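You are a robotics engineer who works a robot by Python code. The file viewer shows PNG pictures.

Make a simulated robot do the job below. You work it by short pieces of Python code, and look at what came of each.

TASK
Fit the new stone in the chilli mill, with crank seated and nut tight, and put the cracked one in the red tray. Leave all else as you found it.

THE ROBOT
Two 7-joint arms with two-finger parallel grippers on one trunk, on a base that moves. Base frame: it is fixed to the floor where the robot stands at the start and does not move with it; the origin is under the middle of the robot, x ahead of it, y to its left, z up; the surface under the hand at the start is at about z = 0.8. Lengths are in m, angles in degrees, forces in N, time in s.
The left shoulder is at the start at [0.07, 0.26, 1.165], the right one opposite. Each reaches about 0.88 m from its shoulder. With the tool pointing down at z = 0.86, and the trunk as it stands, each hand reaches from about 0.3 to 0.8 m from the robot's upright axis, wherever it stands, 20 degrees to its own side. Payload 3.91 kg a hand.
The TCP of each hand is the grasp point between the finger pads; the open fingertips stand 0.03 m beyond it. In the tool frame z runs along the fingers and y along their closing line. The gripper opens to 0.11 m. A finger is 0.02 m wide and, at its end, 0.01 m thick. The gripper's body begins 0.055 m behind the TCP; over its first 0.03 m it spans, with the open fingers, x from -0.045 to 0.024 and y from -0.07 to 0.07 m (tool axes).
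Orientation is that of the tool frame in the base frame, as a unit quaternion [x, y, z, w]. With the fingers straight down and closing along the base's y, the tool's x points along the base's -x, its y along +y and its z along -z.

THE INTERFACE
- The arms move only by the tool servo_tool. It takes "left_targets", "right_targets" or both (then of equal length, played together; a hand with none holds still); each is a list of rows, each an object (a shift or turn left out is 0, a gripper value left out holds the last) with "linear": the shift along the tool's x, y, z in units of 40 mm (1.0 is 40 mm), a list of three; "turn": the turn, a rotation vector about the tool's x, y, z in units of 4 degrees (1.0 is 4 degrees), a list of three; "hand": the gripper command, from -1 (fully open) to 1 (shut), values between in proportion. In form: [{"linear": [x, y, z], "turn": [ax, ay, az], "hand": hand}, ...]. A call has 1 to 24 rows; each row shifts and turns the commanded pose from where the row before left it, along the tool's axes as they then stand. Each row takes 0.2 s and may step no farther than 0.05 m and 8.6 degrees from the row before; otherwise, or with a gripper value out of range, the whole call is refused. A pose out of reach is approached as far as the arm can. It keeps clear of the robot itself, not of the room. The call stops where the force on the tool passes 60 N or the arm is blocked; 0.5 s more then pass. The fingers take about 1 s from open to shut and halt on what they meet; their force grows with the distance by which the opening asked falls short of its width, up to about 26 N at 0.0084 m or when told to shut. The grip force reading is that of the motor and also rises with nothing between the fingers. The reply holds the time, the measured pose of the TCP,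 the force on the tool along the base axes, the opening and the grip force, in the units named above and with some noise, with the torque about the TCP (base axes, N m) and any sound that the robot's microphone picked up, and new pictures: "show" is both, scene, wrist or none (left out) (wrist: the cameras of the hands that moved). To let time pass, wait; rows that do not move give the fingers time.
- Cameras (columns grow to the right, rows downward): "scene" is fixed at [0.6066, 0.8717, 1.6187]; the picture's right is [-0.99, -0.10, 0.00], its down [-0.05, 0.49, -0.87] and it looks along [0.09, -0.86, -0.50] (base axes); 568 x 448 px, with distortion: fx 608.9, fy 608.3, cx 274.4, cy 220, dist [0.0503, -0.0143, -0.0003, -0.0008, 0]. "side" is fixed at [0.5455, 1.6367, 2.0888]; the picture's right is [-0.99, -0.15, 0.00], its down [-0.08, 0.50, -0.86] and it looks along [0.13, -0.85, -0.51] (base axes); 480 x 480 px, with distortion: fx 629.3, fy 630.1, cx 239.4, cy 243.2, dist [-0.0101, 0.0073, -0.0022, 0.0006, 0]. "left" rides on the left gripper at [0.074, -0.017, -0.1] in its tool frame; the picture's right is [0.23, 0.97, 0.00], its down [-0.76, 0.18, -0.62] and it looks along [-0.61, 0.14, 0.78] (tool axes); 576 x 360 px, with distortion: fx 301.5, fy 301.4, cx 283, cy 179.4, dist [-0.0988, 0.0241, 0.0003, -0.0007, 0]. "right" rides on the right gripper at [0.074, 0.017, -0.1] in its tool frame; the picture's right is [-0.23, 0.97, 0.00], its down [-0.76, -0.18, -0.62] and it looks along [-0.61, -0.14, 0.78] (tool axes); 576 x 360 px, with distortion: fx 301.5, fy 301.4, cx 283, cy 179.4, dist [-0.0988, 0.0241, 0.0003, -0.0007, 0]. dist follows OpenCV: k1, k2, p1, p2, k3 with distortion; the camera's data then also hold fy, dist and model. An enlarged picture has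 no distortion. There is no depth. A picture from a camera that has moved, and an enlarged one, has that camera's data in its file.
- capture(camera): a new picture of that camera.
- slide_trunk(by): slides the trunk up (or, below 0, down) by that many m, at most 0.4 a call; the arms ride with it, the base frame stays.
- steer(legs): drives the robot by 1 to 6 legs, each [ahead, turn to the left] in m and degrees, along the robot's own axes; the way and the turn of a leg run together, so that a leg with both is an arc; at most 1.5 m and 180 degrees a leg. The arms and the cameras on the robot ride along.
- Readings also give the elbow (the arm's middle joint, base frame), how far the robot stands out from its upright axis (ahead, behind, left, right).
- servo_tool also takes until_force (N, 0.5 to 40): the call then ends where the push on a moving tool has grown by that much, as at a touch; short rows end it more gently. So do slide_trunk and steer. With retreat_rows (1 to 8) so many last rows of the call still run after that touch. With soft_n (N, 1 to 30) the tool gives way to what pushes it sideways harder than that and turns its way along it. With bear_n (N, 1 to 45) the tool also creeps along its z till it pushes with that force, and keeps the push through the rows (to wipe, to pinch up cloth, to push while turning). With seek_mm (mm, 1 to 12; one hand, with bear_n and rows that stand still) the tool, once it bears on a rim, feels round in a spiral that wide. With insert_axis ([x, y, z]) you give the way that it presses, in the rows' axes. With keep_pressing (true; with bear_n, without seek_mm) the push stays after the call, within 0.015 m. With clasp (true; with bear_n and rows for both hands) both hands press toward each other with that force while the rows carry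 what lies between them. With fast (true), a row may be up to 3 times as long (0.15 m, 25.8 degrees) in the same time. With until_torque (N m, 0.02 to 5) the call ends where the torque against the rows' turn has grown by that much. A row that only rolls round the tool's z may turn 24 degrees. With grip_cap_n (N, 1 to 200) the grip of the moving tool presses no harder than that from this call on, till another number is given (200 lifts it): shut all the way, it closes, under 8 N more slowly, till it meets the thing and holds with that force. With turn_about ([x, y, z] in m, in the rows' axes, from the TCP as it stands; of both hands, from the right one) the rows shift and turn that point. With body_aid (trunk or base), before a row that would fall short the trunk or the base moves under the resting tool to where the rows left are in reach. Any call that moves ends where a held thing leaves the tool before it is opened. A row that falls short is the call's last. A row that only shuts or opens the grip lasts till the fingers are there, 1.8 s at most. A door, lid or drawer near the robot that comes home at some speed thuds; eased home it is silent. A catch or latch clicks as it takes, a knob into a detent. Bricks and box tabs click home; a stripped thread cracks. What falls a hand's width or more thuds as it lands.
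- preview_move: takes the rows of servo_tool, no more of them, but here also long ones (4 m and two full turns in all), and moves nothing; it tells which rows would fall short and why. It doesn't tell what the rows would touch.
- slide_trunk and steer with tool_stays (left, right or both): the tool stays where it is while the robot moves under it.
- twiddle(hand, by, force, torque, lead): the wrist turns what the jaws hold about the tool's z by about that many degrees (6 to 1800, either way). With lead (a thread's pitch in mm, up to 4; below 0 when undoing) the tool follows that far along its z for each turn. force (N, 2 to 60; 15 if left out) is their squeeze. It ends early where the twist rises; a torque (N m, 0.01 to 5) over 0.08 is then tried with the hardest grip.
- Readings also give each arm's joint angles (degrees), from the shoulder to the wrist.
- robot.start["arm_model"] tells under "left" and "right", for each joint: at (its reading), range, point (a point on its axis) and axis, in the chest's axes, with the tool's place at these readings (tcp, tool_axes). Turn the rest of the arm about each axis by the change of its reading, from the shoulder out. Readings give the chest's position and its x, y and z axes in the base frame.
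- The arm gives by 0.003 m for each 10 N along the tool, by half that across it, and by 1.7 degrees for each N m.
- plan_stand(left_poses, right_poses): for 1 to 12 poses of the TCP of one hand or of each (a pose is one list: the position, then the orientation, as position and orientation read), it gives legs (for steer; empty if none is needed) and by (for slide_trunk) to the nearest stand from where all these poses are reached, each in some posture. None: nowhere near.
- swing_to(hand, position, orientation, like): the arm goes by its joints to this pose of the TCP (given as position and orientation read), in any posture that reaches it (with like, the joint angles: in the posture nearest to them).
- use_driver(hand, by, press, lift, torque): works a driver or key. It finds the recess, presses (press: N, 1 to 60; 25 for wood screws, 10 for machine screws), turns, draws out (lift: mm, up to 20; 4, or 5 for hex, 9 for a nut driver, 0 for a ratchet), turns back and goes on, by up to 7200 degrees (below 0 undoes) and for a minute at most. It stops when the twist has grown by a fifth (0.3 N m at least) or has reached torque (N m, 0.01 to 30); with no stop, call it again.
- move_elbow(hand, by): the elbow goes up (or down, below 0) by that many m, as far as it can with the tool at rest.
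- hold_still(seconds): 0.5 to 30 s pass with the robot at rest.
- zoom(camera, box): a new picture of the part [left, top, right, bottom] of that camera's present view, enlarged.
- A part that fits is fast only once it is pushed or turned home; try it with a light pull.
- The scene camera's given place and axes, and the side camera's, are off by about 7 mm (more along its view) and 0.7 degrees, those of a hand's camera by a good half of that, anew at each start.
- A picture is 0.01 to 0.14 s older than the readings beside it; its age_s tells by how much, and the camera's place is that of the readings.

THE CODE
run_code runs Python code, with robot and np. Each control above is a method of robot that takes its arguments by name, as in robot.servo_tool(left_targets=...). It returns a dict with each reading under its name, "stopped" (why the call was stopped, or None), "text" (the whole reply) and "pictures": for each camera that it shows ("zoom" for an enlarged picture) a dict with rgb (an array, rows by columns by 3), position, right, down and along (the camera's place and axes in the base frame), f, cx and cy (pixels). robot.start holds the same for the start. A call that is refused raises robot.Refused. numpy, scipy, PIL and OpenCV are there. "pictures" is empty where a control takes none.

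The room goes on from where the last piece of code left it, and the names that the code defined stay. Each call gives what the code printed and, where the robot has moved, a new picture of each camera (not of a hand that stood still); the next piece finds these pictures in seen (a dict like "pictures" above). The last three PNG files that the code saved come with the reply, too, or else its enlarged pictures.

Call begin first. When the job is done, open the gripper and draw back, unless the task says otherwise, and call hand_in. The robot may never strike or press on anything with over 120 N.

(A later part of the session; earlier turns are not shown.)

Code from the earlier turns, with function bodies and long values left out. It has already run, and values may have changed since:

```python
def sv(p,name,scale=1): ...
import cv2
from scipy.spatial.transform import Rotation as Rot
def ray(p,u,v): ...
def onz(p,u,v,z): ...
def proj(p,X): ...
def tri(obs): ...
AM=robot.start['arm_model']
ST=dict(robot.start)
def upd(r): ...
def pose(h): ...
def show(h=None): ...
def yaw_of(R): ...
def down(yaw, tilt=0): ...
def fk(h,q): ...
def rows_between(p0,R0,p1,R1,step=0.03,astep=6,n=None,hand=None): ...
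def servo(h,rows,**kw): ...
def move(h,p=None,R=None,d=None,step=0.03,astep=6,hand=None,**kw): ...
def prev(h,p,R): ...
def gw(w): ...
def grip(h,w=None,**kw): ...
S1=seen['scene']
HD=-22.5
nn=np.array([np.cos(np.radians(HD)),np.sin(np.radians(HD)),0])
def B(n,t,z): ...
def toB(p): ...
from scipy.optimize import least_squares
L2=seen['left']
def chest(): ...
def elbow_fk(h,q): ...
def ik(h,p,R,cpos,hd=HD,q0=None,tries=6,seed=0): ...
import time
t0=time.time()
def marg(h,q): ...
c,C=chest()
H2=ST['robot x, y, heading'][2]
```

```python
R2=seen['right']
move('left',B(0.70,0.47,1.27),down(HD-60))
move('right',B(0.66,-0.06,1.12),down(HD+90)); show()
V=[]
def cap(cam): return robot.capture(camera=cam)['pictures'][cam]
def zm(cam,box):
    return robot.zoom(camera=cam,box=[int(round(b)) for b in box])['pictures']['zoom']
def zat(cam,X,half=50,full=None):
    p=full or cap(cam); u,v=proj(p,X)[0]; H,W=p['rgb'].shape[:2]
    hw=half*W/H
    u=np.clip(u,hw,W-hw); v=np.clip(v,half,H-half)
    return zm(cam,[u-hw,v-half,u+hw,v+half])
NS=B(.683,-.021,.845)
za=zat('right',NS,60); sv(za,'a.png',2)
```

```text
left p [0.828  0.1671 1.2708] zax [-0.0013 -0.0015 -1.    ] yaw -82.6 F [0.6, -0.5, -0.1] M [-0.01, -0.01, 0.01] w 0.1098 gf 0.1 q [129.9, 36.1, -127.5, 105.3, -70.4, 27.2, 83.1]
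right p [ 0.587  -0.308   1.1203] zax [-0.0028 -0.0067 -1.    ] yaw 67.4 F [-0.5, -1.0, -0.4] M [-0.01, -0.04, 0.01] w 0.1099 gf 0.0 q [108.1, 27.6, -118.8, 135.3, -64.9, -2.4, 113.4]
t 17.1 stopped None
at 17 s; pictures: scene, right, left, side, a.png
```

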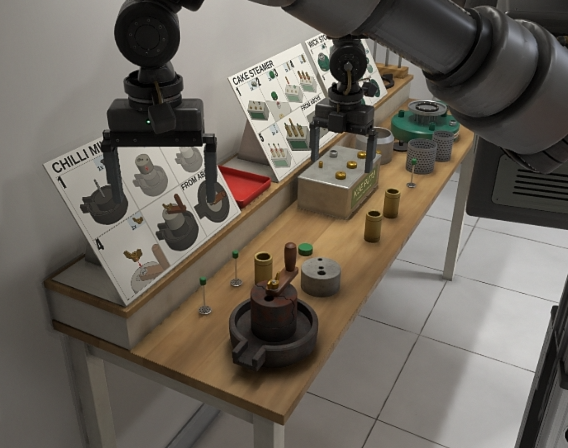

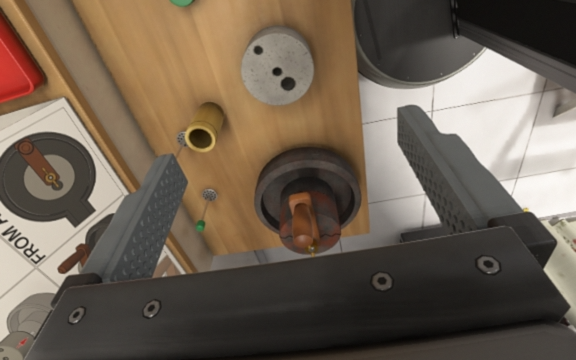

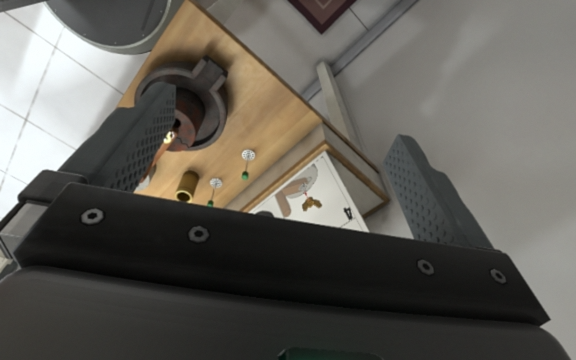

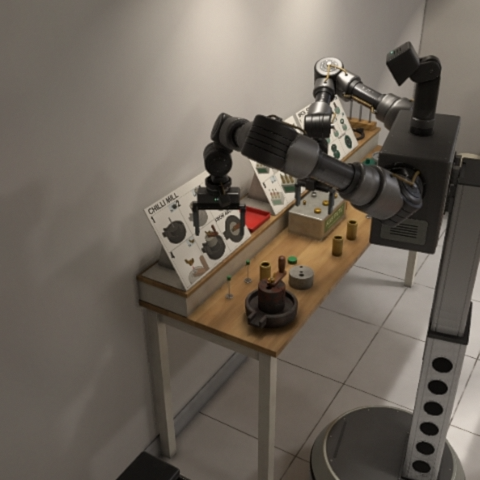

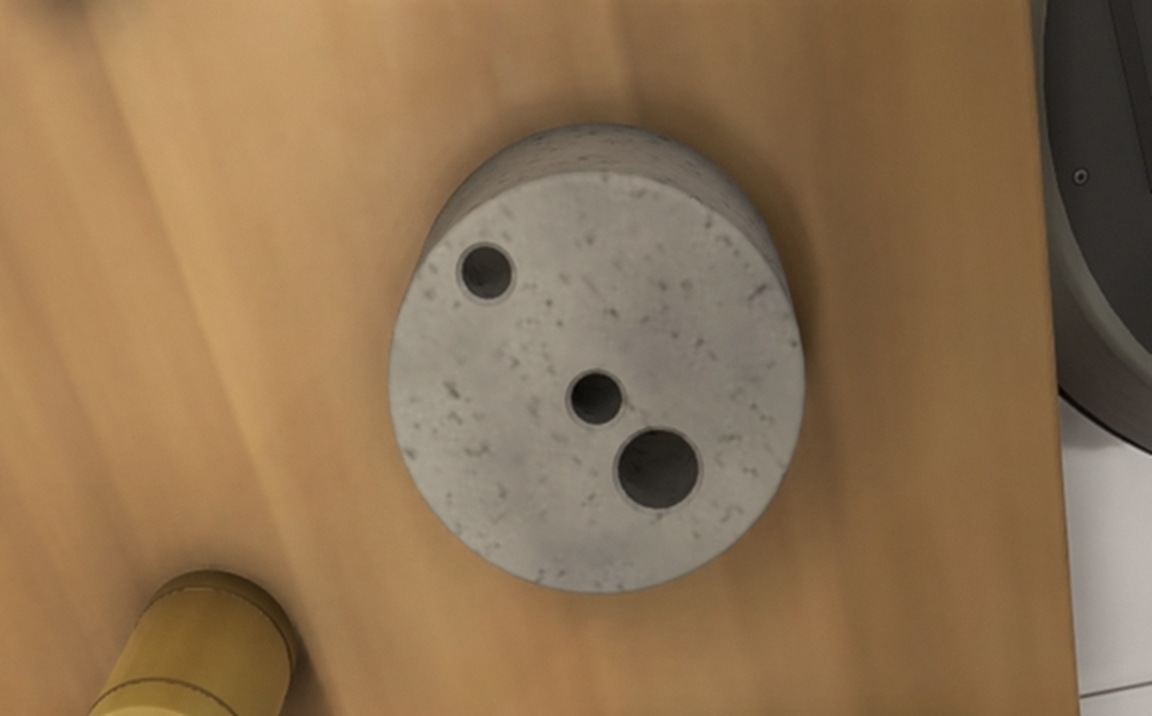

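```python
X,e=tri([(S1,272.5,281.3),(L2,240.5,49)]);print('spindle top',X,toB(X),e); SP=X
X,e=tri([(S1,291,244),(L2,142,46)]);print('handle top',X,toB(X),e)
def state(h,n=3):
    ps=[];qs=[]
    for i in range(n):
        r=upd(robot.hold_still(seconds=0.5)); ps.append(r[h+'_position']); qs.append(r[h+'_orientation'])
    R=Rot.from_quat(qs).mean(); p=np.mean(ps,0)
    ST[h+'_position']=p.tolist(); ST[h+'_orientation']=R.as_quat().tolist()
    return p,R,np.std(ps,0)
print(state('right',6))
for i in range(3):
    p=cap('right'); print(p['position'],p['along'])
```

```text
spindle top [ 0.7037 -0.0735  0.9406] [0.6783 0.2014 0.9406] [0.003 0.003]
handle top [ 0.6754 -0.1369  0.9876] [0.6763 0.132  0.9876] [0.0015 0.0015]
(array([ 0.5847, -0.3071,  1.1188]), Rotation.from_matrix(array([[-0.3856, -0.9226,  0.0002],
                            [-0.9226,  0.3856, -0.0039],
                            [ 0.0035, -0.0017, -1.    ]])), array([0.0001, 0.    , 0.    ]))
[ 0.5424 -0.3696  1.2192] [ 0.3654  0.5006 -0.7849]
[ 0.5424 -0.3696  1.2192] [ 0.3654  0.5006 -0.7849]
[ 0.5424 -0.3696  1.2192] [ 0.3654  0.5006 -0.7849]
at 20 s; pictures: scene, side
```

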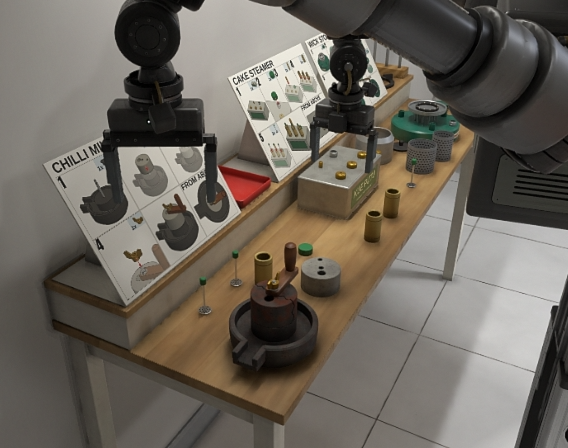

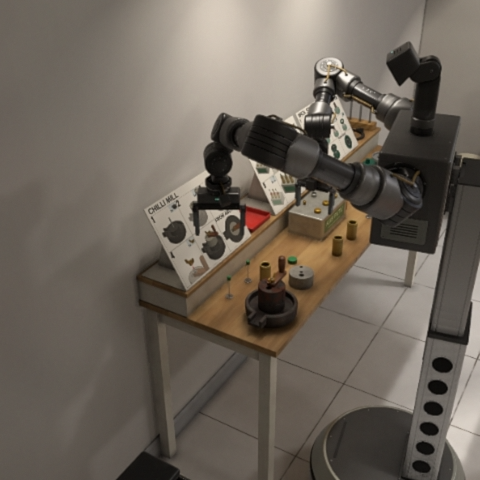

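```python
def still(s=0.5): return upd(robot.hold_still(seconds=s))
def goto(h,p=None,R=None,tol=0.0005,atol=0.25,it=3,**kw):
    p0,R0=pose(h); p=p0 if p is None else np.array(p,float); R=R0 if R is None else R
    for i in range(it):
        r=move(h,p,R,**kw)
        if r['stopped']: return r
        still(); p2,R2=pose(h)
        if np.linalg.norm(p2-p)<tol and np.degrees((R2.inv()*R).magnitude())<atol: break
    return r
def view(h,X,half=45):
    f=cap(h); z=zat(h,X,half,f); p,R=pose(h)
    z['tcp']=p; z['R']=R; z['h']=h; z['full']=f
    return z
V=[]
for y in(90,150,210,270,330):
    goto('right',[SP[0],SP[1],1.05],down(HD+y),it=2,astep=8); show('right')
    V.append(view('right',SP+[0,0,-0.01],55))
def sheet(ims,name,cols=2,scale=1):
    ims=[i['rgb'] if isinstance(i,dict) else i for i in ims]
    H=max(i.shape[0] for i in ims);W=max(i.shape[1] for i in ims)
    rows=(len(ims)+cols-1)//cols; o=np.zeros((H*rows,W*cols,3),np.uint8)
    for k,i in enumerate(ims): o[k//cols*H:k//cols*H+i.shape[0],k%cols*W:k%cols*W+i.shape[1]]=i
    sv(o,name,scale)
sheet(V,'a.png')
```

```text
right p [ 0.7046 -0.0745  1.0502] zax [-0.0055  0.0011 -1.    ] yaw 67.3 F [0.0, -0.5, 0.3] M [0.01, 0.01, 0.02] w 0.1099 gf 0.0 q [95.8, -10.7, -115.7, 89.3, -63.2, 6.3, 110.5]
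t 24.2 stopped None
right p [ 0.7037 -0.0741  1.0508] zax [ 0.0009 -0.0027 -1.    ] yaw 127.7 F [-0.2, -0.4, 0.6] M [0.0, -0.01, -0.01] w 0.1099 gf 0.3 q [99.6, -12.8, -121.8, 91.1, -56.0, 8.7, 54.0]
t 27.8 stopped None
right p [ 0.7034 -0.073   1.0491] zax [ 0.0039  0.0022 -1.    ] yaw -172.8 F [-0.2, 0.3, -0.7] M [0.0, -0.02, -0.01] w 0.1099 gf 0.1 q [100.0, -12.9, -121.8, 91.3, -55.8, 8.7, -5.5]
t 31.6 stopped None
right p [ 0.704  -0.0722  1.0497] zax [ 0.  0. -1.] yaw -112.3 F [-0.2, 0.8, -0.2] M [0.0, 0.01, -0.03] w 0.1099 gf 0.2 q [99.5, -13.0, -122.0, 90.7, -55.9, 8.9, -66.3]
t 35.4 stopped None
right p [ 0.7018 -0.0736  1.0489] zax [-0.0009 -0.0018 -1.    ] yaw -52.5 F [0.8, 0.3, 0.4] M [0.01, 0.0, -0.03] w 0.1099 gf 0.0 q [100.4, -12.8, -121.8, 91.5, -55.9, 9.4, -125.7]
t 38.8 stopped None
at 39 s; pictures: scene, right, side, a.png
```

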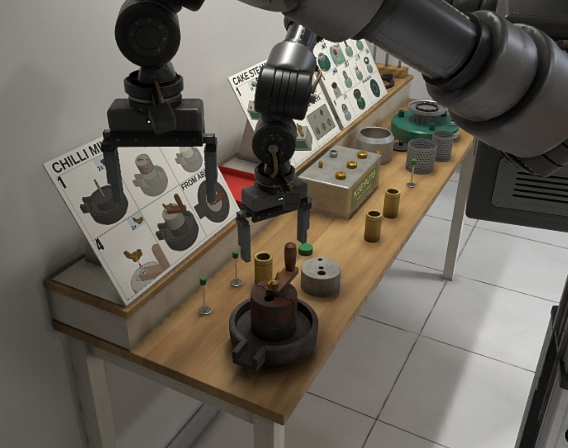

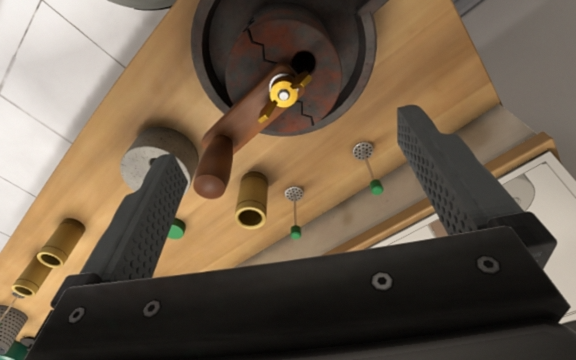

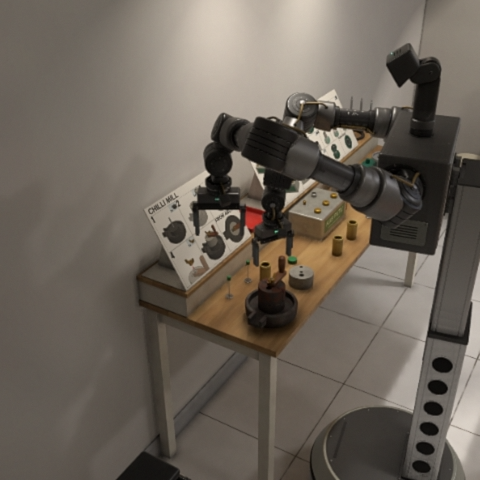

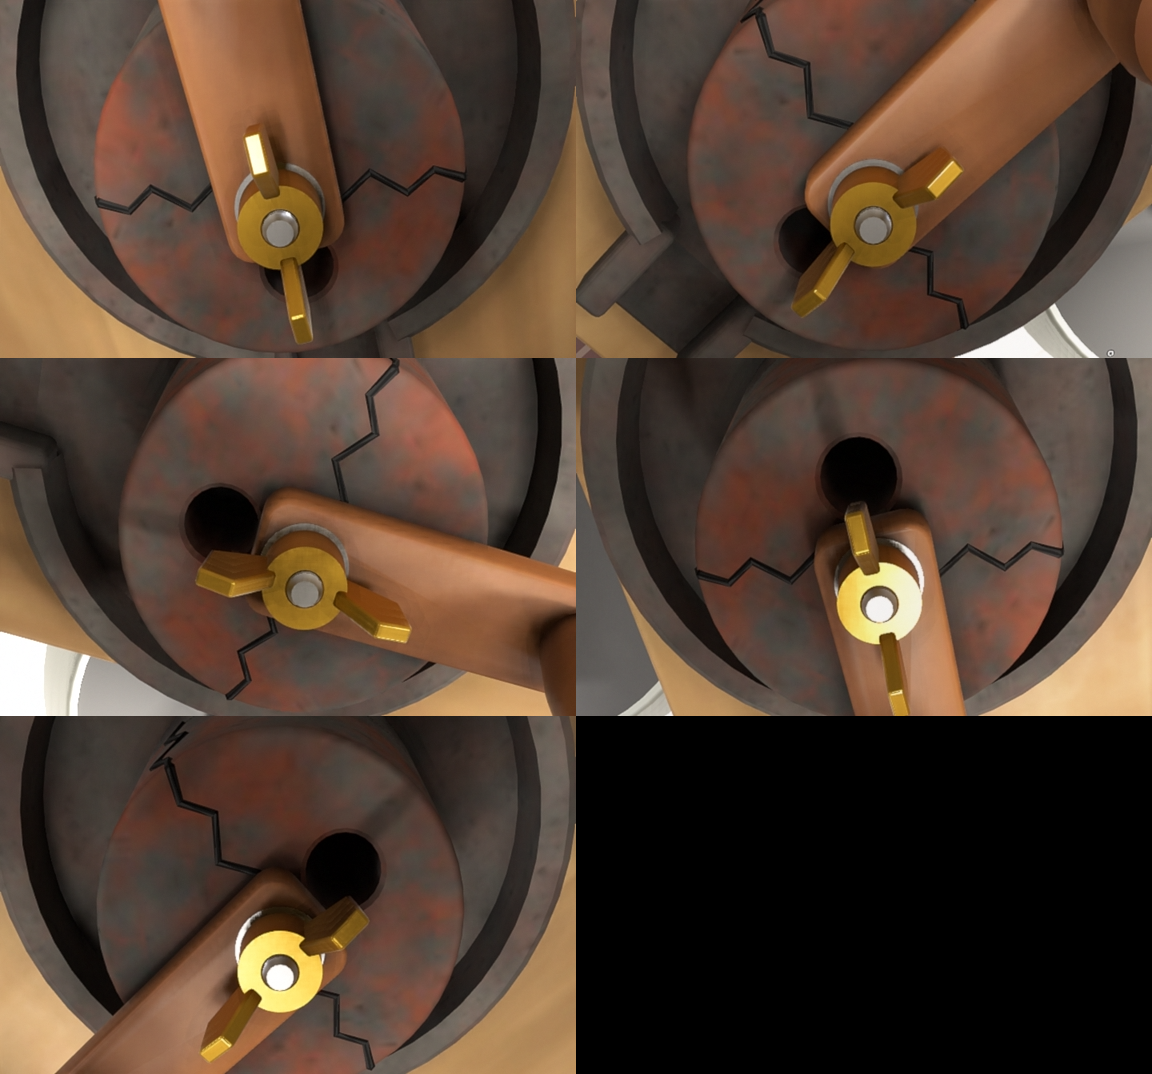

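```python
SPB=toB(SP)
for (dn,dt,z,y) in[(-0.10,0.0,1.02,360),(0.0,0.0,1.15,330),(0.0,0.09,1.04,270),(0.07,0.0,1.05,180)]:
    if y==360: y=345
    tgt=B(SPB[0]+dn,SPB[1]+dt,z)
    if z<1.05: move('right',B(SPB[0]+dn,SPB[1]+dt,1.06),down(HD+y),astep=8)
    goto('right',tgt,down(HD+y),it=1,astep=8); show('right')
    V.append(view('right',SP+[0,0,-0.01],55 if z<1.1 else 38))
    if z<1.05: move('right',d=[0,0,1.06-z])
sheet(V[5:],'a.png')
```

```text
off by [ 0.001  -0.0029  0.    ] 0.5156384199721272 ["right joints allow a turn about the tool's z of: [300.0, -50.0]", 'trunk travel left (down, up): [-0.904, 0.036]']
right p [ 0.6124 -0.038   1.02  ] zax [-0.0063  0.0064 -1.    ] yaw -37.6 F [-0.4, -0.6, -0.2] M [0.02, 0.04, 0.0] w 0.1099 gf 0.0 q [92.2, -16.2, -116.4, 101.9, -62.7, -3.1, -128.0]
t 41.5 stopped None
off by [0.0005 0.0012 0.0029] 0.33426155607085595 ["right joints allow a turn about the tool's z of: [300.0, -50.0]", 'trunk travel left (down, up): [-0.904, 0.036]']
right p [ 0.7039 -0.0722  1.1524] zax [ 0.  0. -1.] yaw -52.2 F [0.2, 0.1, 0.2] M [0.02, -0.01, 0.0] w 0.1099 gf 0.0 q [106.3, -8.3, -107.2, 94.9, -69.1, 14.3, -126.7]
t 44.3 stopped None
right p [0.7365 0.0088 1.04  ] zax [ 0.0039 -0.0022 -1.    ] yaw -112.3 F [0.7, -0.2, -0.3] M [-0.05, 0.0, 0.06] w 0.1099 gf 0.0 q [86.5, -23.3, -106.6, 61.9, -75.0, 3.9, -83.8]
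t 47.5 stopped None
right p [ 0.7676 -0.0989  1.0478] zax [-0.0012  0.0043 -1.    ] yaw 157.5 F [0.1, 0.3, -0.5] M [-0.03, 0.01, 0.06] w 0.1099 gf 0.1 q [90.5, -9.0, -109.4, 72.4, -71.4, 6.4, 2.5]
t 51.8 stopped None
at 52 s; pictures: scene, right, side, a.png
```

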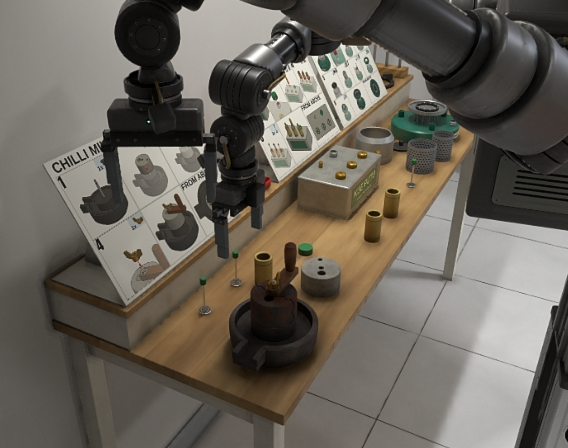

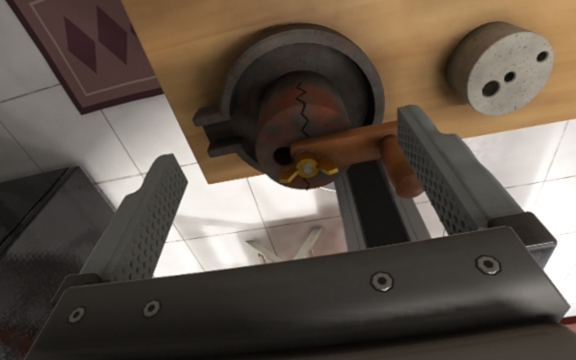

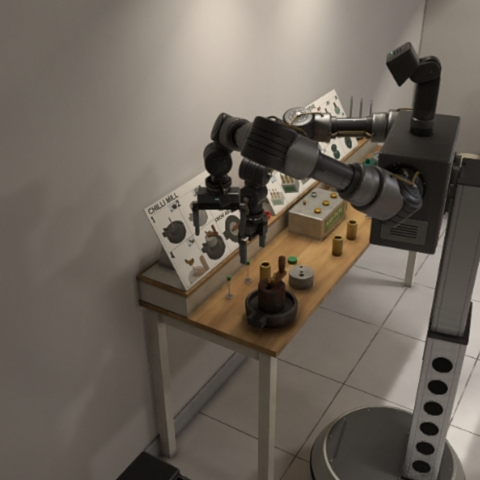

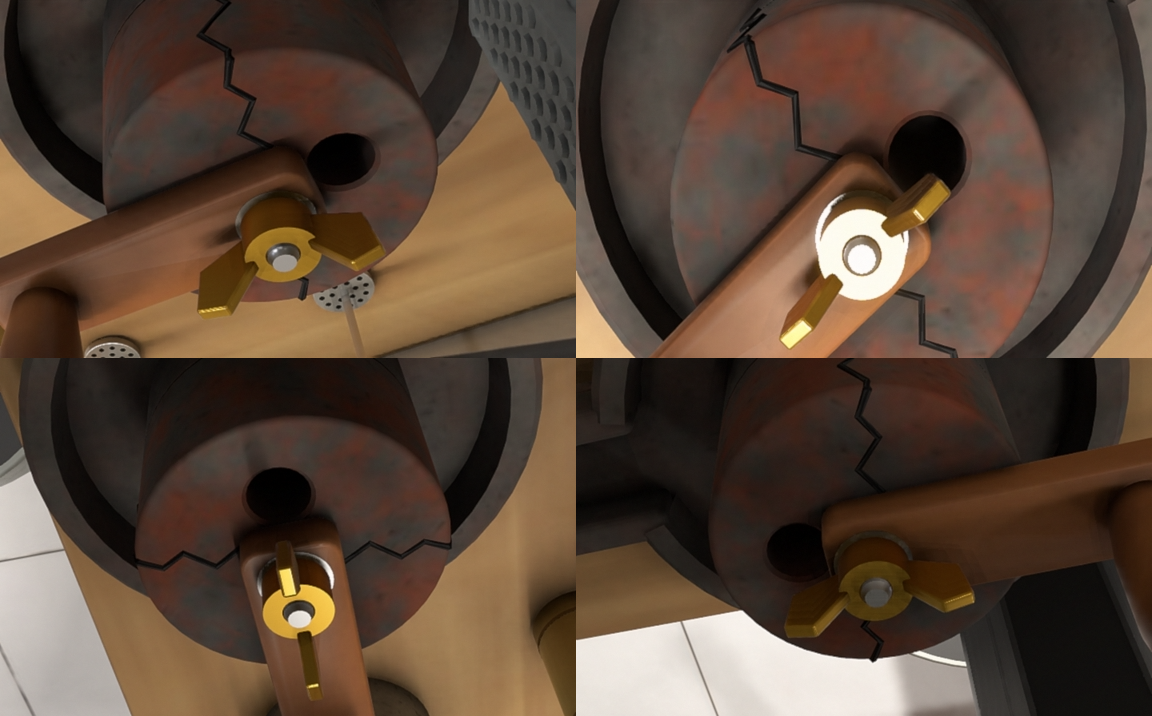

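```python
raw={0:dict(s=(279.5,232),a1=(371,172),a2=(407,190),a3=(435,170),b1=(193,208),b2=(151,187),b3=(130,210),wm=(259,154),wp=(301,328)),
1:dict(s=(873.5,229.5),a1=(930,252),a2=(932,292),a3=(962,300),b1=(812,117),b2=(807,65),b3=(772,54),wm=(945,177),wp=(812,301)),
2:dict(s=(304,591),a1=(273,632),a2=(243,657),a3=(246,682),b1=(336,461),b2=(376,434),b3=(370,397),wm=(392,633),wp=(217,582)),
3:dict(s=(879.5,609),a1=(793,580),a2=(752,562),a3=(726,582),b1=(968,547),b2=(1003,567),b3=(1032,546),wp=(861,543),wm=(898,704)),
4:dict(s=(279.5,977),a1=(218,862),a2=(215,815),a3=(180,802),b1=(336,996),b2=(340,1035),b3=(366,1042),wm=(216,1046),wp=(349,933)),
5:dict(s=(285,263),a1=(241,133),a2=(253,99),a3=(227,85),wm=(216,312),wp=(369,260)),
6:dict(s=(861.5,258),a1=(800,149),a2=(795,96),a3=(760,82),b1=(921,297),b2=(924,341),b3=(952,349),wm=(797,333),wp=(930,206)),
7:dict(s=(299.5,619),a1=(216,565),a2=(185,553),a3=(163,567),b1=(371,545),b2=(402,556),b3=(426,543),wp=(289,580),wm=(314,691)),
8:dict(s=(876,596),b1=(859,469),b2=(877,438),b3=(858,416),wp=(802,630),wm=(959,602))}
print([v['rgb'].shape for v in V])
OBS=[(V[i],k,uv[0]%576,uv[1]%358) for i,d in raw.items() for k,uv in d.items()]
CAL={'right':np.zeros(6),'left':np.zeros(6)}
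def fix(p,x=None):
    # apply mounting correction x (camera axes: shift m, rotvec rad)
    if x is None: x=CAL[p['h']]
    M=np.array([p['right'],p['down'],p['along']]).T
    q=dict(p); q['position']=np.array(p['position'])+M@x[:3]
    M2=M@Rot.from_rotvec(x[3:]).as_matrix(); q['right'],q['down'],q['along']=M2.T
    return q
def bundle(OBS,prior=True,fixed={},sig=1.5):
    keys=sorted({o[1] for o in OBS}-set(fixed))
    X0=[tri([(p,u,v) for p,k,u,v in OBS if k==kk])[0] for kk in keys]
    def f(x):
        r=[];pts={**fixed,**{k:x[6+3*i:9+3*i] for i,k in enumerate(keys)}}
        for p,k,u,v in OBS: r+=list((proj(fix(p,x[:6]),pts[k])[0]-[u,v])/sig)
        return np.r_[r,x[:3]/0.003,x[3:6]/np.radians(0.4)]
    o=least_squares(f,np.r_[np.zeros(6),np.ravel(X0)],x_scale=0.001)
    cov=np.linalg.inv(o.jac.T@o.jac)
    print('rms px',np.sqrt(np.mean(o.fun[:-6]**2))*sig,'cal mm',o.x[:3]*1000,'deg',np.degrees(o.x[3:6]),'sd',np.sqrt(np.diag(cov))[:3]*1000)
    return o.x[:6],{k:o.x[6+3*i:9+3*i] for i,k in enumerate(keys)},o
x,PT,o=bundle(OBS); CAL['right']=x
for k,v in PT.items(): print(k,v,toB(v))
res=o.fun[:-6].reshape(-1,2)*1.5
for i in range(9): print(i,np.mean([r for r,ob in zip(res,OBS) if ob[0] is V[i]],0))
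```

```text
[(358, 576, 3), (358, 576, 3), (358, 576, 3), (358, 576, 3), (358, 576, 3), (358, 576, 3), (358, 576, 3), (358, 576, 3), (358, 576, 3)]
rms px 2.675839140833817 cal mm [-0.6896  1.6412 -5.2195] deg [ 0.829   0.1038 -0.2263] sd [0.3216 1.8028 2.2584]
a1 [ 0.6844 -0.0683  0.9299] [0.6584 0.1988 0.9299]
a2 [ 0.6793 -0.0592  0.9301] [0.6502 0.2053 0.9301]
a3 [ 0.6713 -0.0598  0.9301] [0.6431 0.2017 0.9301]
b1 [ 0.7241 -0.0862  0.9302] [0.702  0.1975 0.9302]
b2 [ 0.7292 -0.0955  0.93  ] [0.7102 0.1909 0.93  ]
b3 [ 0.7369 -0.0945  0.9301] [0.717  0.1947 0.9301]
s [ 0.7043 -0.0773  0.9572] [0.6803 0.1981 0.9572]
wm [ 0.6968 -0.0953  0.9651] [0.6802 0.1786 0.9651]
wp [ 0.7116 -0.0598  0.9657] [0.6803 0.2171 0.9657]
0 [-0.1469 -2.4146]
1 [-4.4206 -1.8803]
2 [1.9886 3.2352]
3 [-2.8178  2.8043]
4 [ 4.7409 -1.2885]
5 [-0.1271  1.2821]
6 [0.2752 0.097 ]
7 [-0.5044 -2.688 ]
8 [1.4743 1.9375]
at 52 s; pictures: none, as the robot has not moved
```

```python
SP=PT['s'].copy(); SPB=toB(SP)
def circ(c,r,n=60,z=None):
    a=np.linspace(0,2*np.pi,n,endpoint=False); P=np.array(c,float)+np.c_[r*np.cos(a),r*np.sin(a),0*a]
    if z is not None: P[:,2]=z
    return P
def overlay(p,sets,scale=2,cal=True):
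    q=fix(p) if cal and 'h' in p else p
    im=cv2.resize(p['rgb'],None,fx=scale,fy=scale,interpolation=cv2.INTER_CUBIC)
    cols=[(0,255,0),(0,200,255),(255,0,255),(255,255,0),(255,0,0),(255,255,255),(0,0,255)]
    for i,P in enumerate(sets):
        for u,v in proj(q,P):
            if abs(u)<5000 and abs(v)<5000: cv2.circle(im,(int(round((u+.5)*scale-.5)),int(round((v+.5)*scale-.5))),1,cols[i%7],-1)
    return im
v=fix(V[0])
print('stone dia',np.linalg.norm(onz(v,95,170,.930)-onz(v,465,170,.930)))
for z in(.954,.957): print('hub',np.linalg.norm(onz(v,238,225,z)-onz(v,323,225,z)))
print('span',np.linalg.norm(onz(v,254,128,.96)-onz(v,304,342,.96)))
print('bar w',np.linalg.norm(onz(v,205,190,.941)-onz(v,331,170,.941)))
print('spindle',np.linalg.norm(onz(v,263,228,.955)-onz(v,296,228,.955)))
F=[dict(v['full'],h='right') for v in V]
HT,e=tri([(fix(F[4]),208,188),(fix(F[8]),410,188)]);print('handle top',HT,toB(HT),e)
NSt=toB(onz(fix(F[8]),509.5,76.5,.85)); 
za['h']='right'
X,e=tri([(fix(F[8]),509.5,76.5),(fix(za),298,199)]); print('new ctr',X,toB(X),e); NS=X
X,e=tri([(fix(F[8]),541.5,57),(fix(za),243,136)]); print('new drive',X,toB(X),e); ND=X
X,e=tri([(fix(F[8]),491,88),(fix(za),329,234)]); print('new feed',X,toB(X),e); NF=X
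sets=[circ(SP,.04,z=.930),circ(SP,.04,z=.880),circ(SP,.008,z=.955),circ(SP,.008,z=.944)]
sv(overlay(V[5],sets),'a.png')
sets2=sets+[circ(NS,.04),circ(NS,.04,z=NS[2]-.05),circ(HT,.011)]
sv(overlay(F[8],sets2),'b.png')
z1=zm('scene',[220,225,340,375]); sv(z1,'c.png',2)
```

```text
stone dia 0.08818403208049595
hub 0.018769958891248557
hub 0.018491067572471938
span 0.04877587882043472
bar w 0.029131637350600596
spindle 0.007265504150515576
handle top [ 0.6777 -0.1413  0.9991] [0.6802 0.1288 0.9991] [0.0015 0.0015]
new ctr [ 0.6175 -0.2816  0.8543] [ 0.6782 -0.0238  0.8543] [0.0001 0.0001]
new drive [ 0.6205 -0.3151  0.8548] [ 0.6939 -0.0537  0.8548] [0.0004 0.0004]
new feed [ 0.6154 -0.2613  0.8539] [ 0.6686 -0.0059  0.8539] [0.0002 0.0002]
at 52 s; pictures: a.png, b.png, c.png
```

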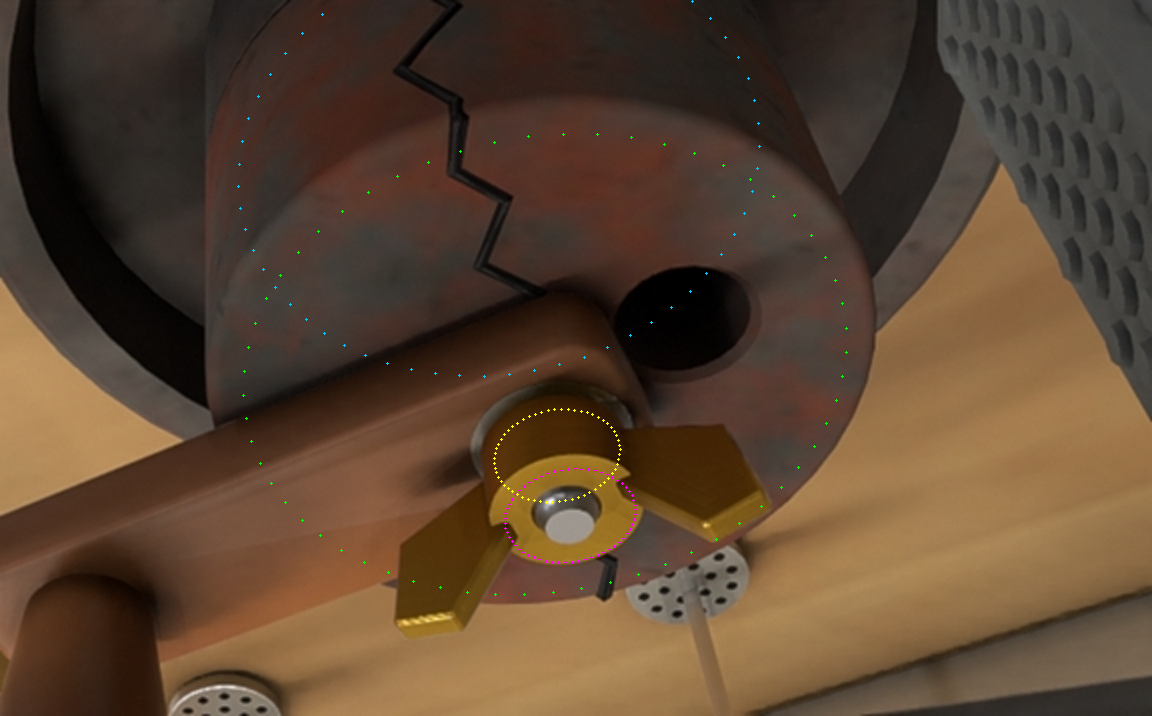

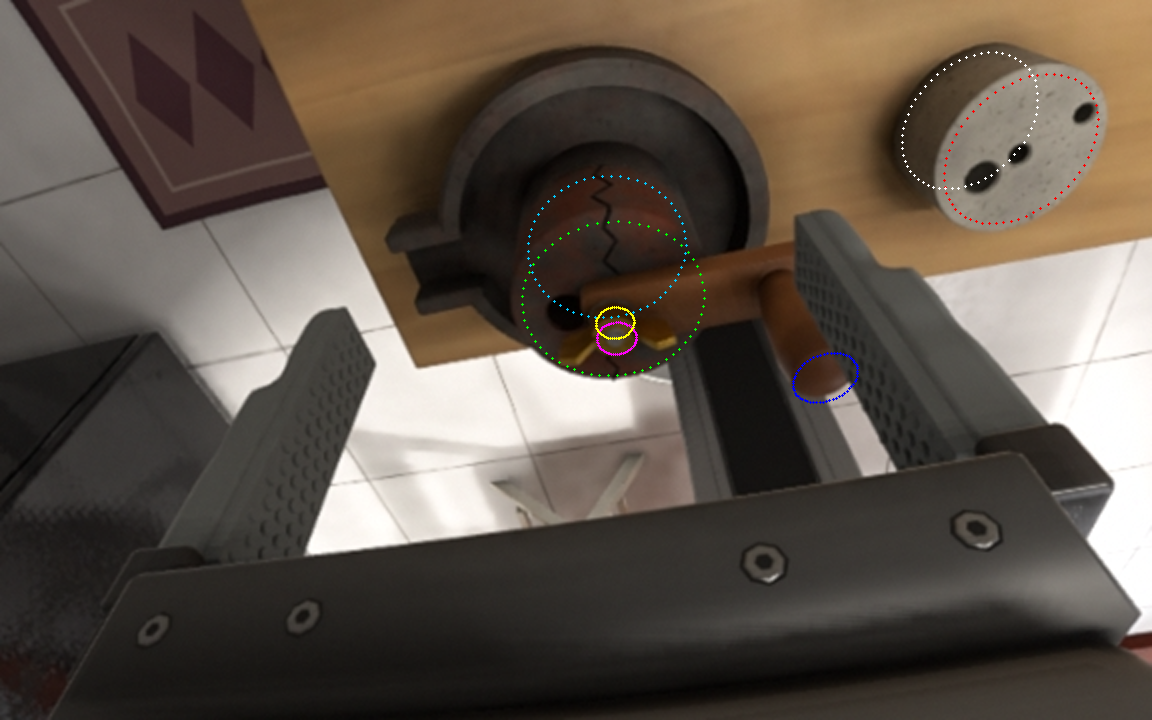

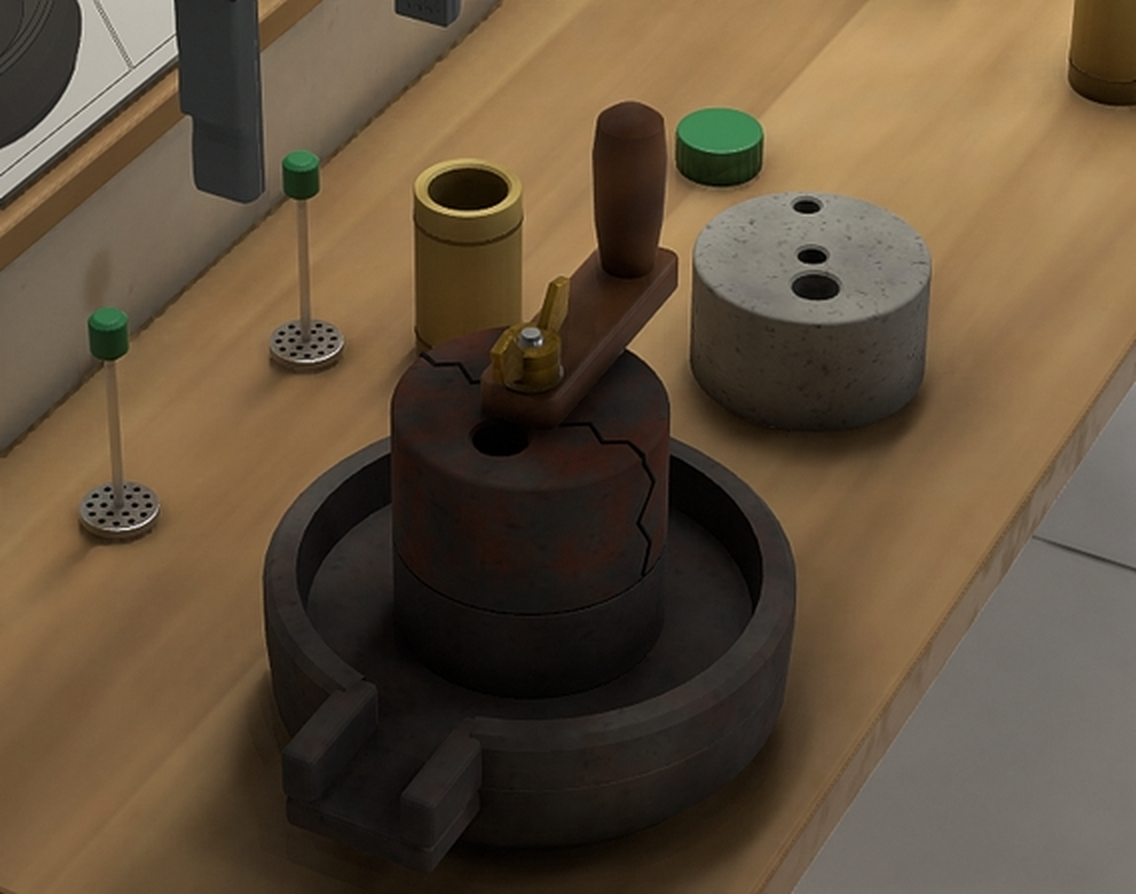

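```python
goto('right',[SP[0],SP[1],1.05],down(HD+90),it=1,astep=8,hand=gw(0.056))
goto('right',[SP[0],SP[1],1.005],down(HD+90),it=1,step=0.015)
goto('right',[SP[0],SP[1],0.978],down(HD+90),it=2,step=0.01,until_force=5); show('right')
z1=zm('scene',[225,215,325,335]); sv(z1,'a.png',2)
v=view('right',SP,80); sv(v,'b.png',2)
```

```text
right p [ 0.7038 -0.0759  0.9778] zax [ 0.0061 -0.0055 -1.    ] yaw 67.7 F [0.0, -0.1, -0.4] M [0.0, -0.02, -0.04] w 0.0555 gf 0.1 q [84.0, -10.6, -114.8, 81.8, -66.0, -2.9, 103.2]
t 60.3 stopped None
at 60 s; pictures: scene, right, side, a.png, b.png
```

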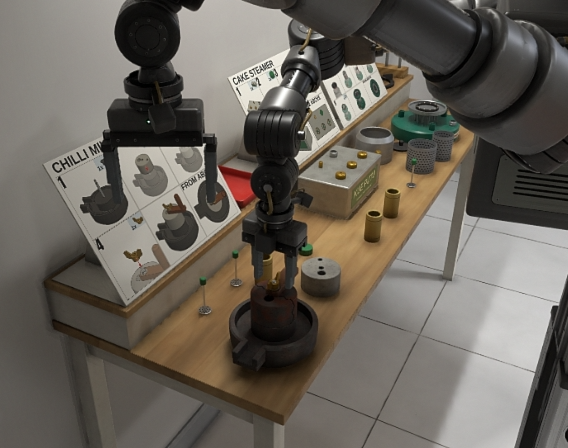

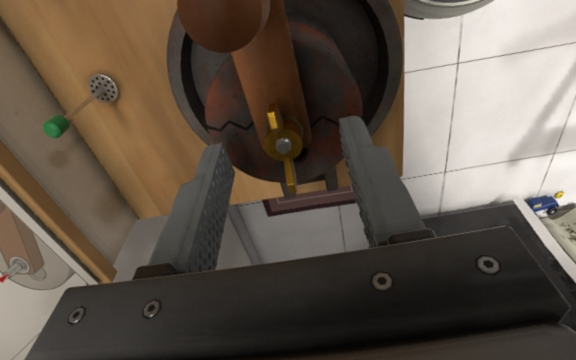

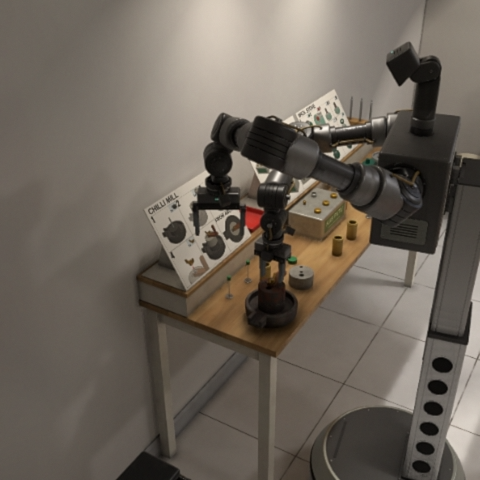

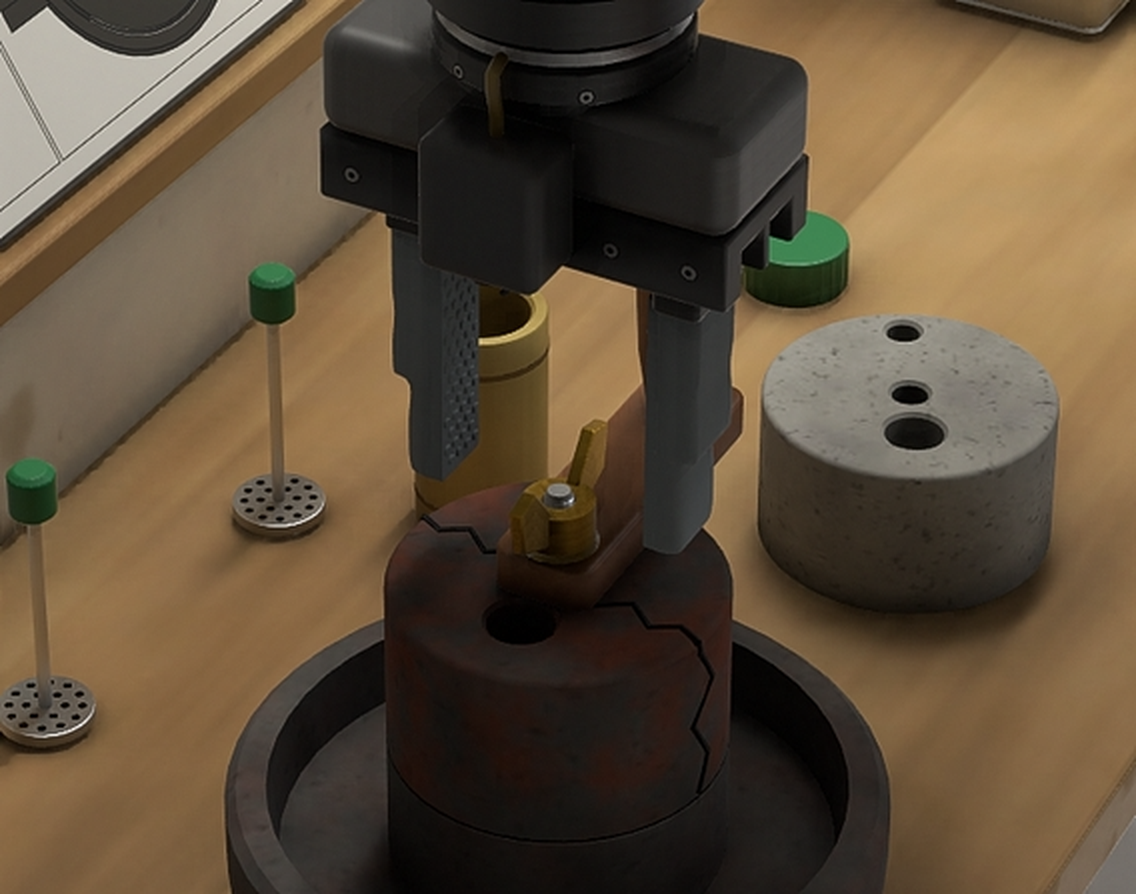

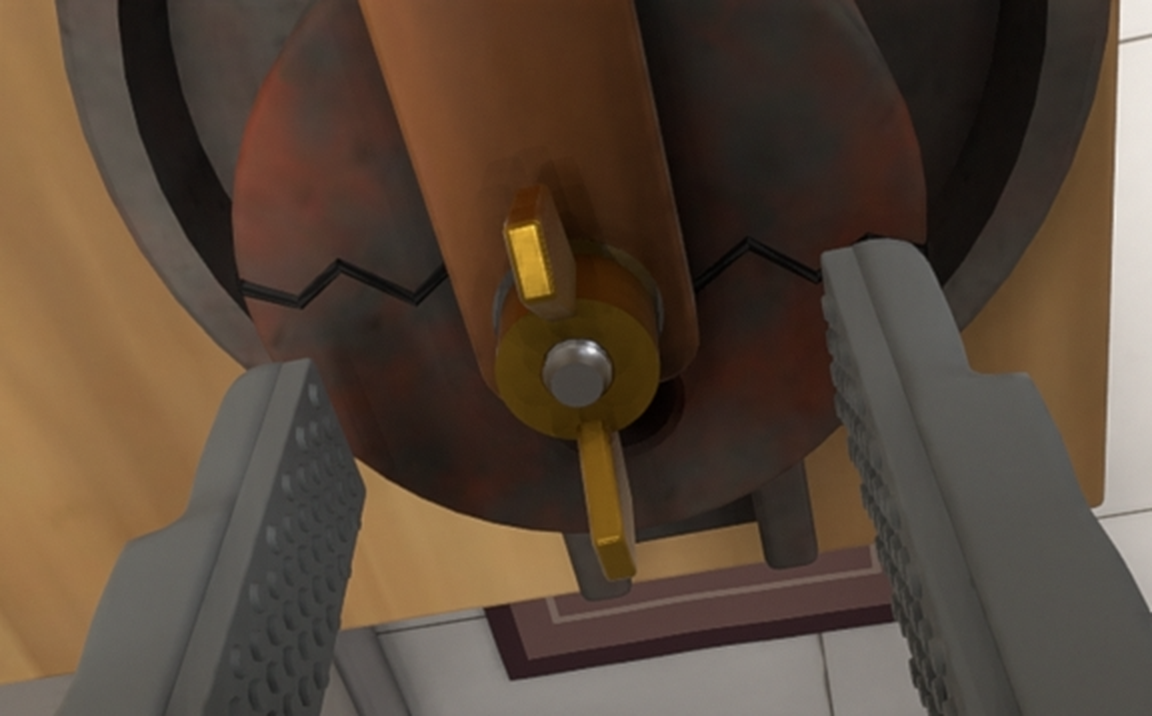

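```python
r=move('right',d=[0,0,-0.010],step=0.004,until_force=3); show('right')
if not r['stopped']:
    r=move('right',d=[0,0,-0.016],step=0.001,until_force=3)
print(r['text']); still(1); show('right')
move('right',d=[0,0,0.016],step=0.005); still(); show('right')
```

```text
right p [ 0.7048 -0.0762  0.9691] zax [ 0.0061 -0.0055 -1.    ] yaw 67.7 F [-0.1, 0.3, 0.0] M [0.0, 0.0, 0.04] w 0.0555 gf 0.1 q [82.9, -10.9, -115.5, 80.3, -65.4, -3.3, 102.2]
t 61.4 stopped None
STOP stopped in row 16 (right hand): the force on the tool changed by as much as was asked; the commanded pose now lies on the row's line, as far along as the tool got
t: 65.5
left_position: [0.8255, 0.1663, 1.271]
left_orientation: [0.66, 0.751, -0.001, 0.0]
left_ft_force: [-0.1, 0.8, 0.7]
left_moment: [0.0, -0.01, -0.01]
left_grip_width: 0.1098
left_gripper_force: 0.1
left_joint angles: [129.4, 36.3, -126.8, 105.3, -70.9, 26.9, 83.1]
left_elbow: [0.676, 0.355, 1.585]
right_position: [0.7033, -0.0751, 0.9527]
right_orientation: [-0.557, 0.83, -0.004, 0.001]
right_ft_force: [-1.2, 0.2, 1.4]
right_moment: [-0.02, 0.01, -0.03]
right_grip_width: 0.0559
right_gripper_force: 0.1
right_joint angles: [81.4, -11.5, -117.5, 78.1, -63.4, -3.5, 101.0]
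right_elbow: [0.6417, -0.2734, 1.3254]
right joints allow a turn about the tool's z of: [80.0, -290.0]
trunk travel left (down, up): [-0.905, 0.035]
robot x, y, heading: [0.2553, -0.025, -12.3]
stands out: [0.584, 0.284, 0.545, 0.327]
chest position: [0.2563, -0.0285, 1.3954]
chest axes: [[0.9771, -0.2129, -0.0001], [0.2129, 0.9771, -0.0001], [0.0001, 0.0001, 1.0]]
stopped in row 16 (right hand): the force on the tool changed by as much as was asked; the commanded pose now lies on the row's line, as far along as the tool got
right p [ 0.7034 -0.075   0.9527] zax [ 0.0061 -0.0055 -1.    ] yaw 67.7 F [0.2, -0.2, 0.5] M [0.01, 0.03, 0.01] w 0.0559 gf 0.0 q [81.4, -11.6, -117.5, 78.1, -63.4, -3.5, 101.0]
t 66.5 stopped None
right p [ 0.7052 -0.0773  0.9684] zax [ 0.0061 -0.0055 -1.    ] yaw 67.7 F [0.4, 0.6, 0.3] M [-0.01, 0.04, 0.01] w 0.056 gf 0.0 q [83.0, -10.9, -116.0, 80.3, -64.8, -3.1, 102.2]
t 68.1 stopped None
at 68 s; pictures: scene, right, side
```

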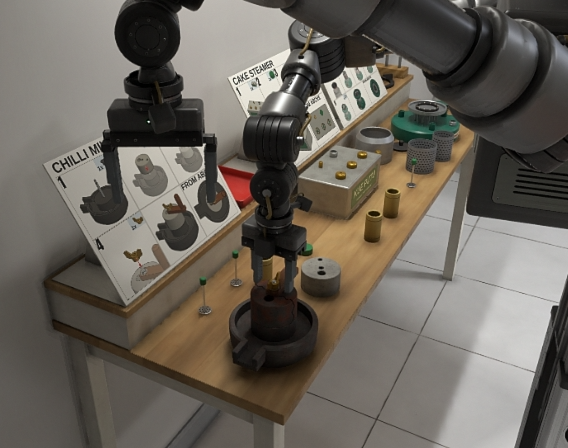

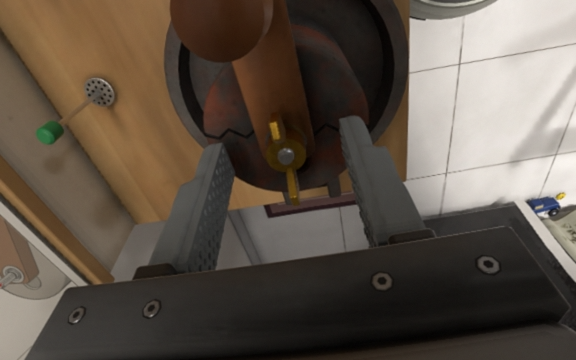

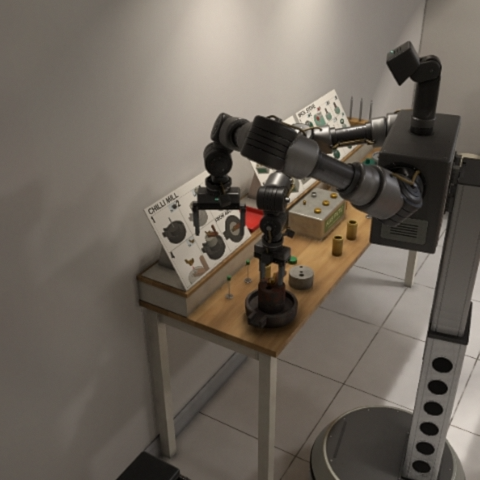

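```python
V.append(v)
for k,uv in dict(s=(578,382),a1=(750,243),a2=(818,277),b1=(416,298),b2=(340,265),b3=(300,303),wm=(531,260),wp=(616,560)).items():
    OBS.append((v,k,(uv[0]+.5)/2-.5,(uv[1]+.5)/2-.5))
x,PT2,o=bundle(OBS)
for k in('s','a1','wm'): print(k,PT2[k])
def tool_ray(p,u,vv,x=None):
    o,d=ray(fix(p,x),u,vv); Ri=p['R'].inv(); return Ri.apply(o-p['tcp']),Ri.apply(d)
for xx in(np.zeros(6),CAL['right'],x):
  for u,vv,y in[(309,360,-.02775),(822,253,.02775),(365,490,-.02775)]:
    o_,d=tool_ray(v,u/2,vv/2,xx); print(o_+d*(0.03-o_[2])/d[2],end=' ')
  print('cam',o_)
v2=view('right',SP-[0,0,.007],45); sv(v2,'a.png',2)
```

```text
rms px 2.651628734504631 cal mm [-0.7062  1.3508 -6.071 ] deg [ 0.6294  0.1114 -0.2178] sd [0.2639 1.7874 2.2347]
s [ 0.7044 -0.0773  0.9582]
a1 [ 0.6845 -0.0682  0.9311]
wm [ 0.6969 -0.0953  0.9661]
[ 0.0029 -0.0322  0.03  ] [0.0028 0.0277 0.03  ] [-0.0168 -0.0321  0.03  ] cam [ 0.0744  0.0165 -0.1016]
[ 0.0045 -0.0333  0.03  ] [0.0047 0.0285 0.03  ] [-0.0155 -0.033   0.03  ] cam [ 0.0764  0.0163 -0.1067]
[ 0.0044 -0.0335  0.03  ] [0.0046 0.0286 0.03  ] [-0.0158 -0.0332  0.03  ] cam [ 0.0772  0.0165 -0.1072]
at 68 s; pictures: a.png
```

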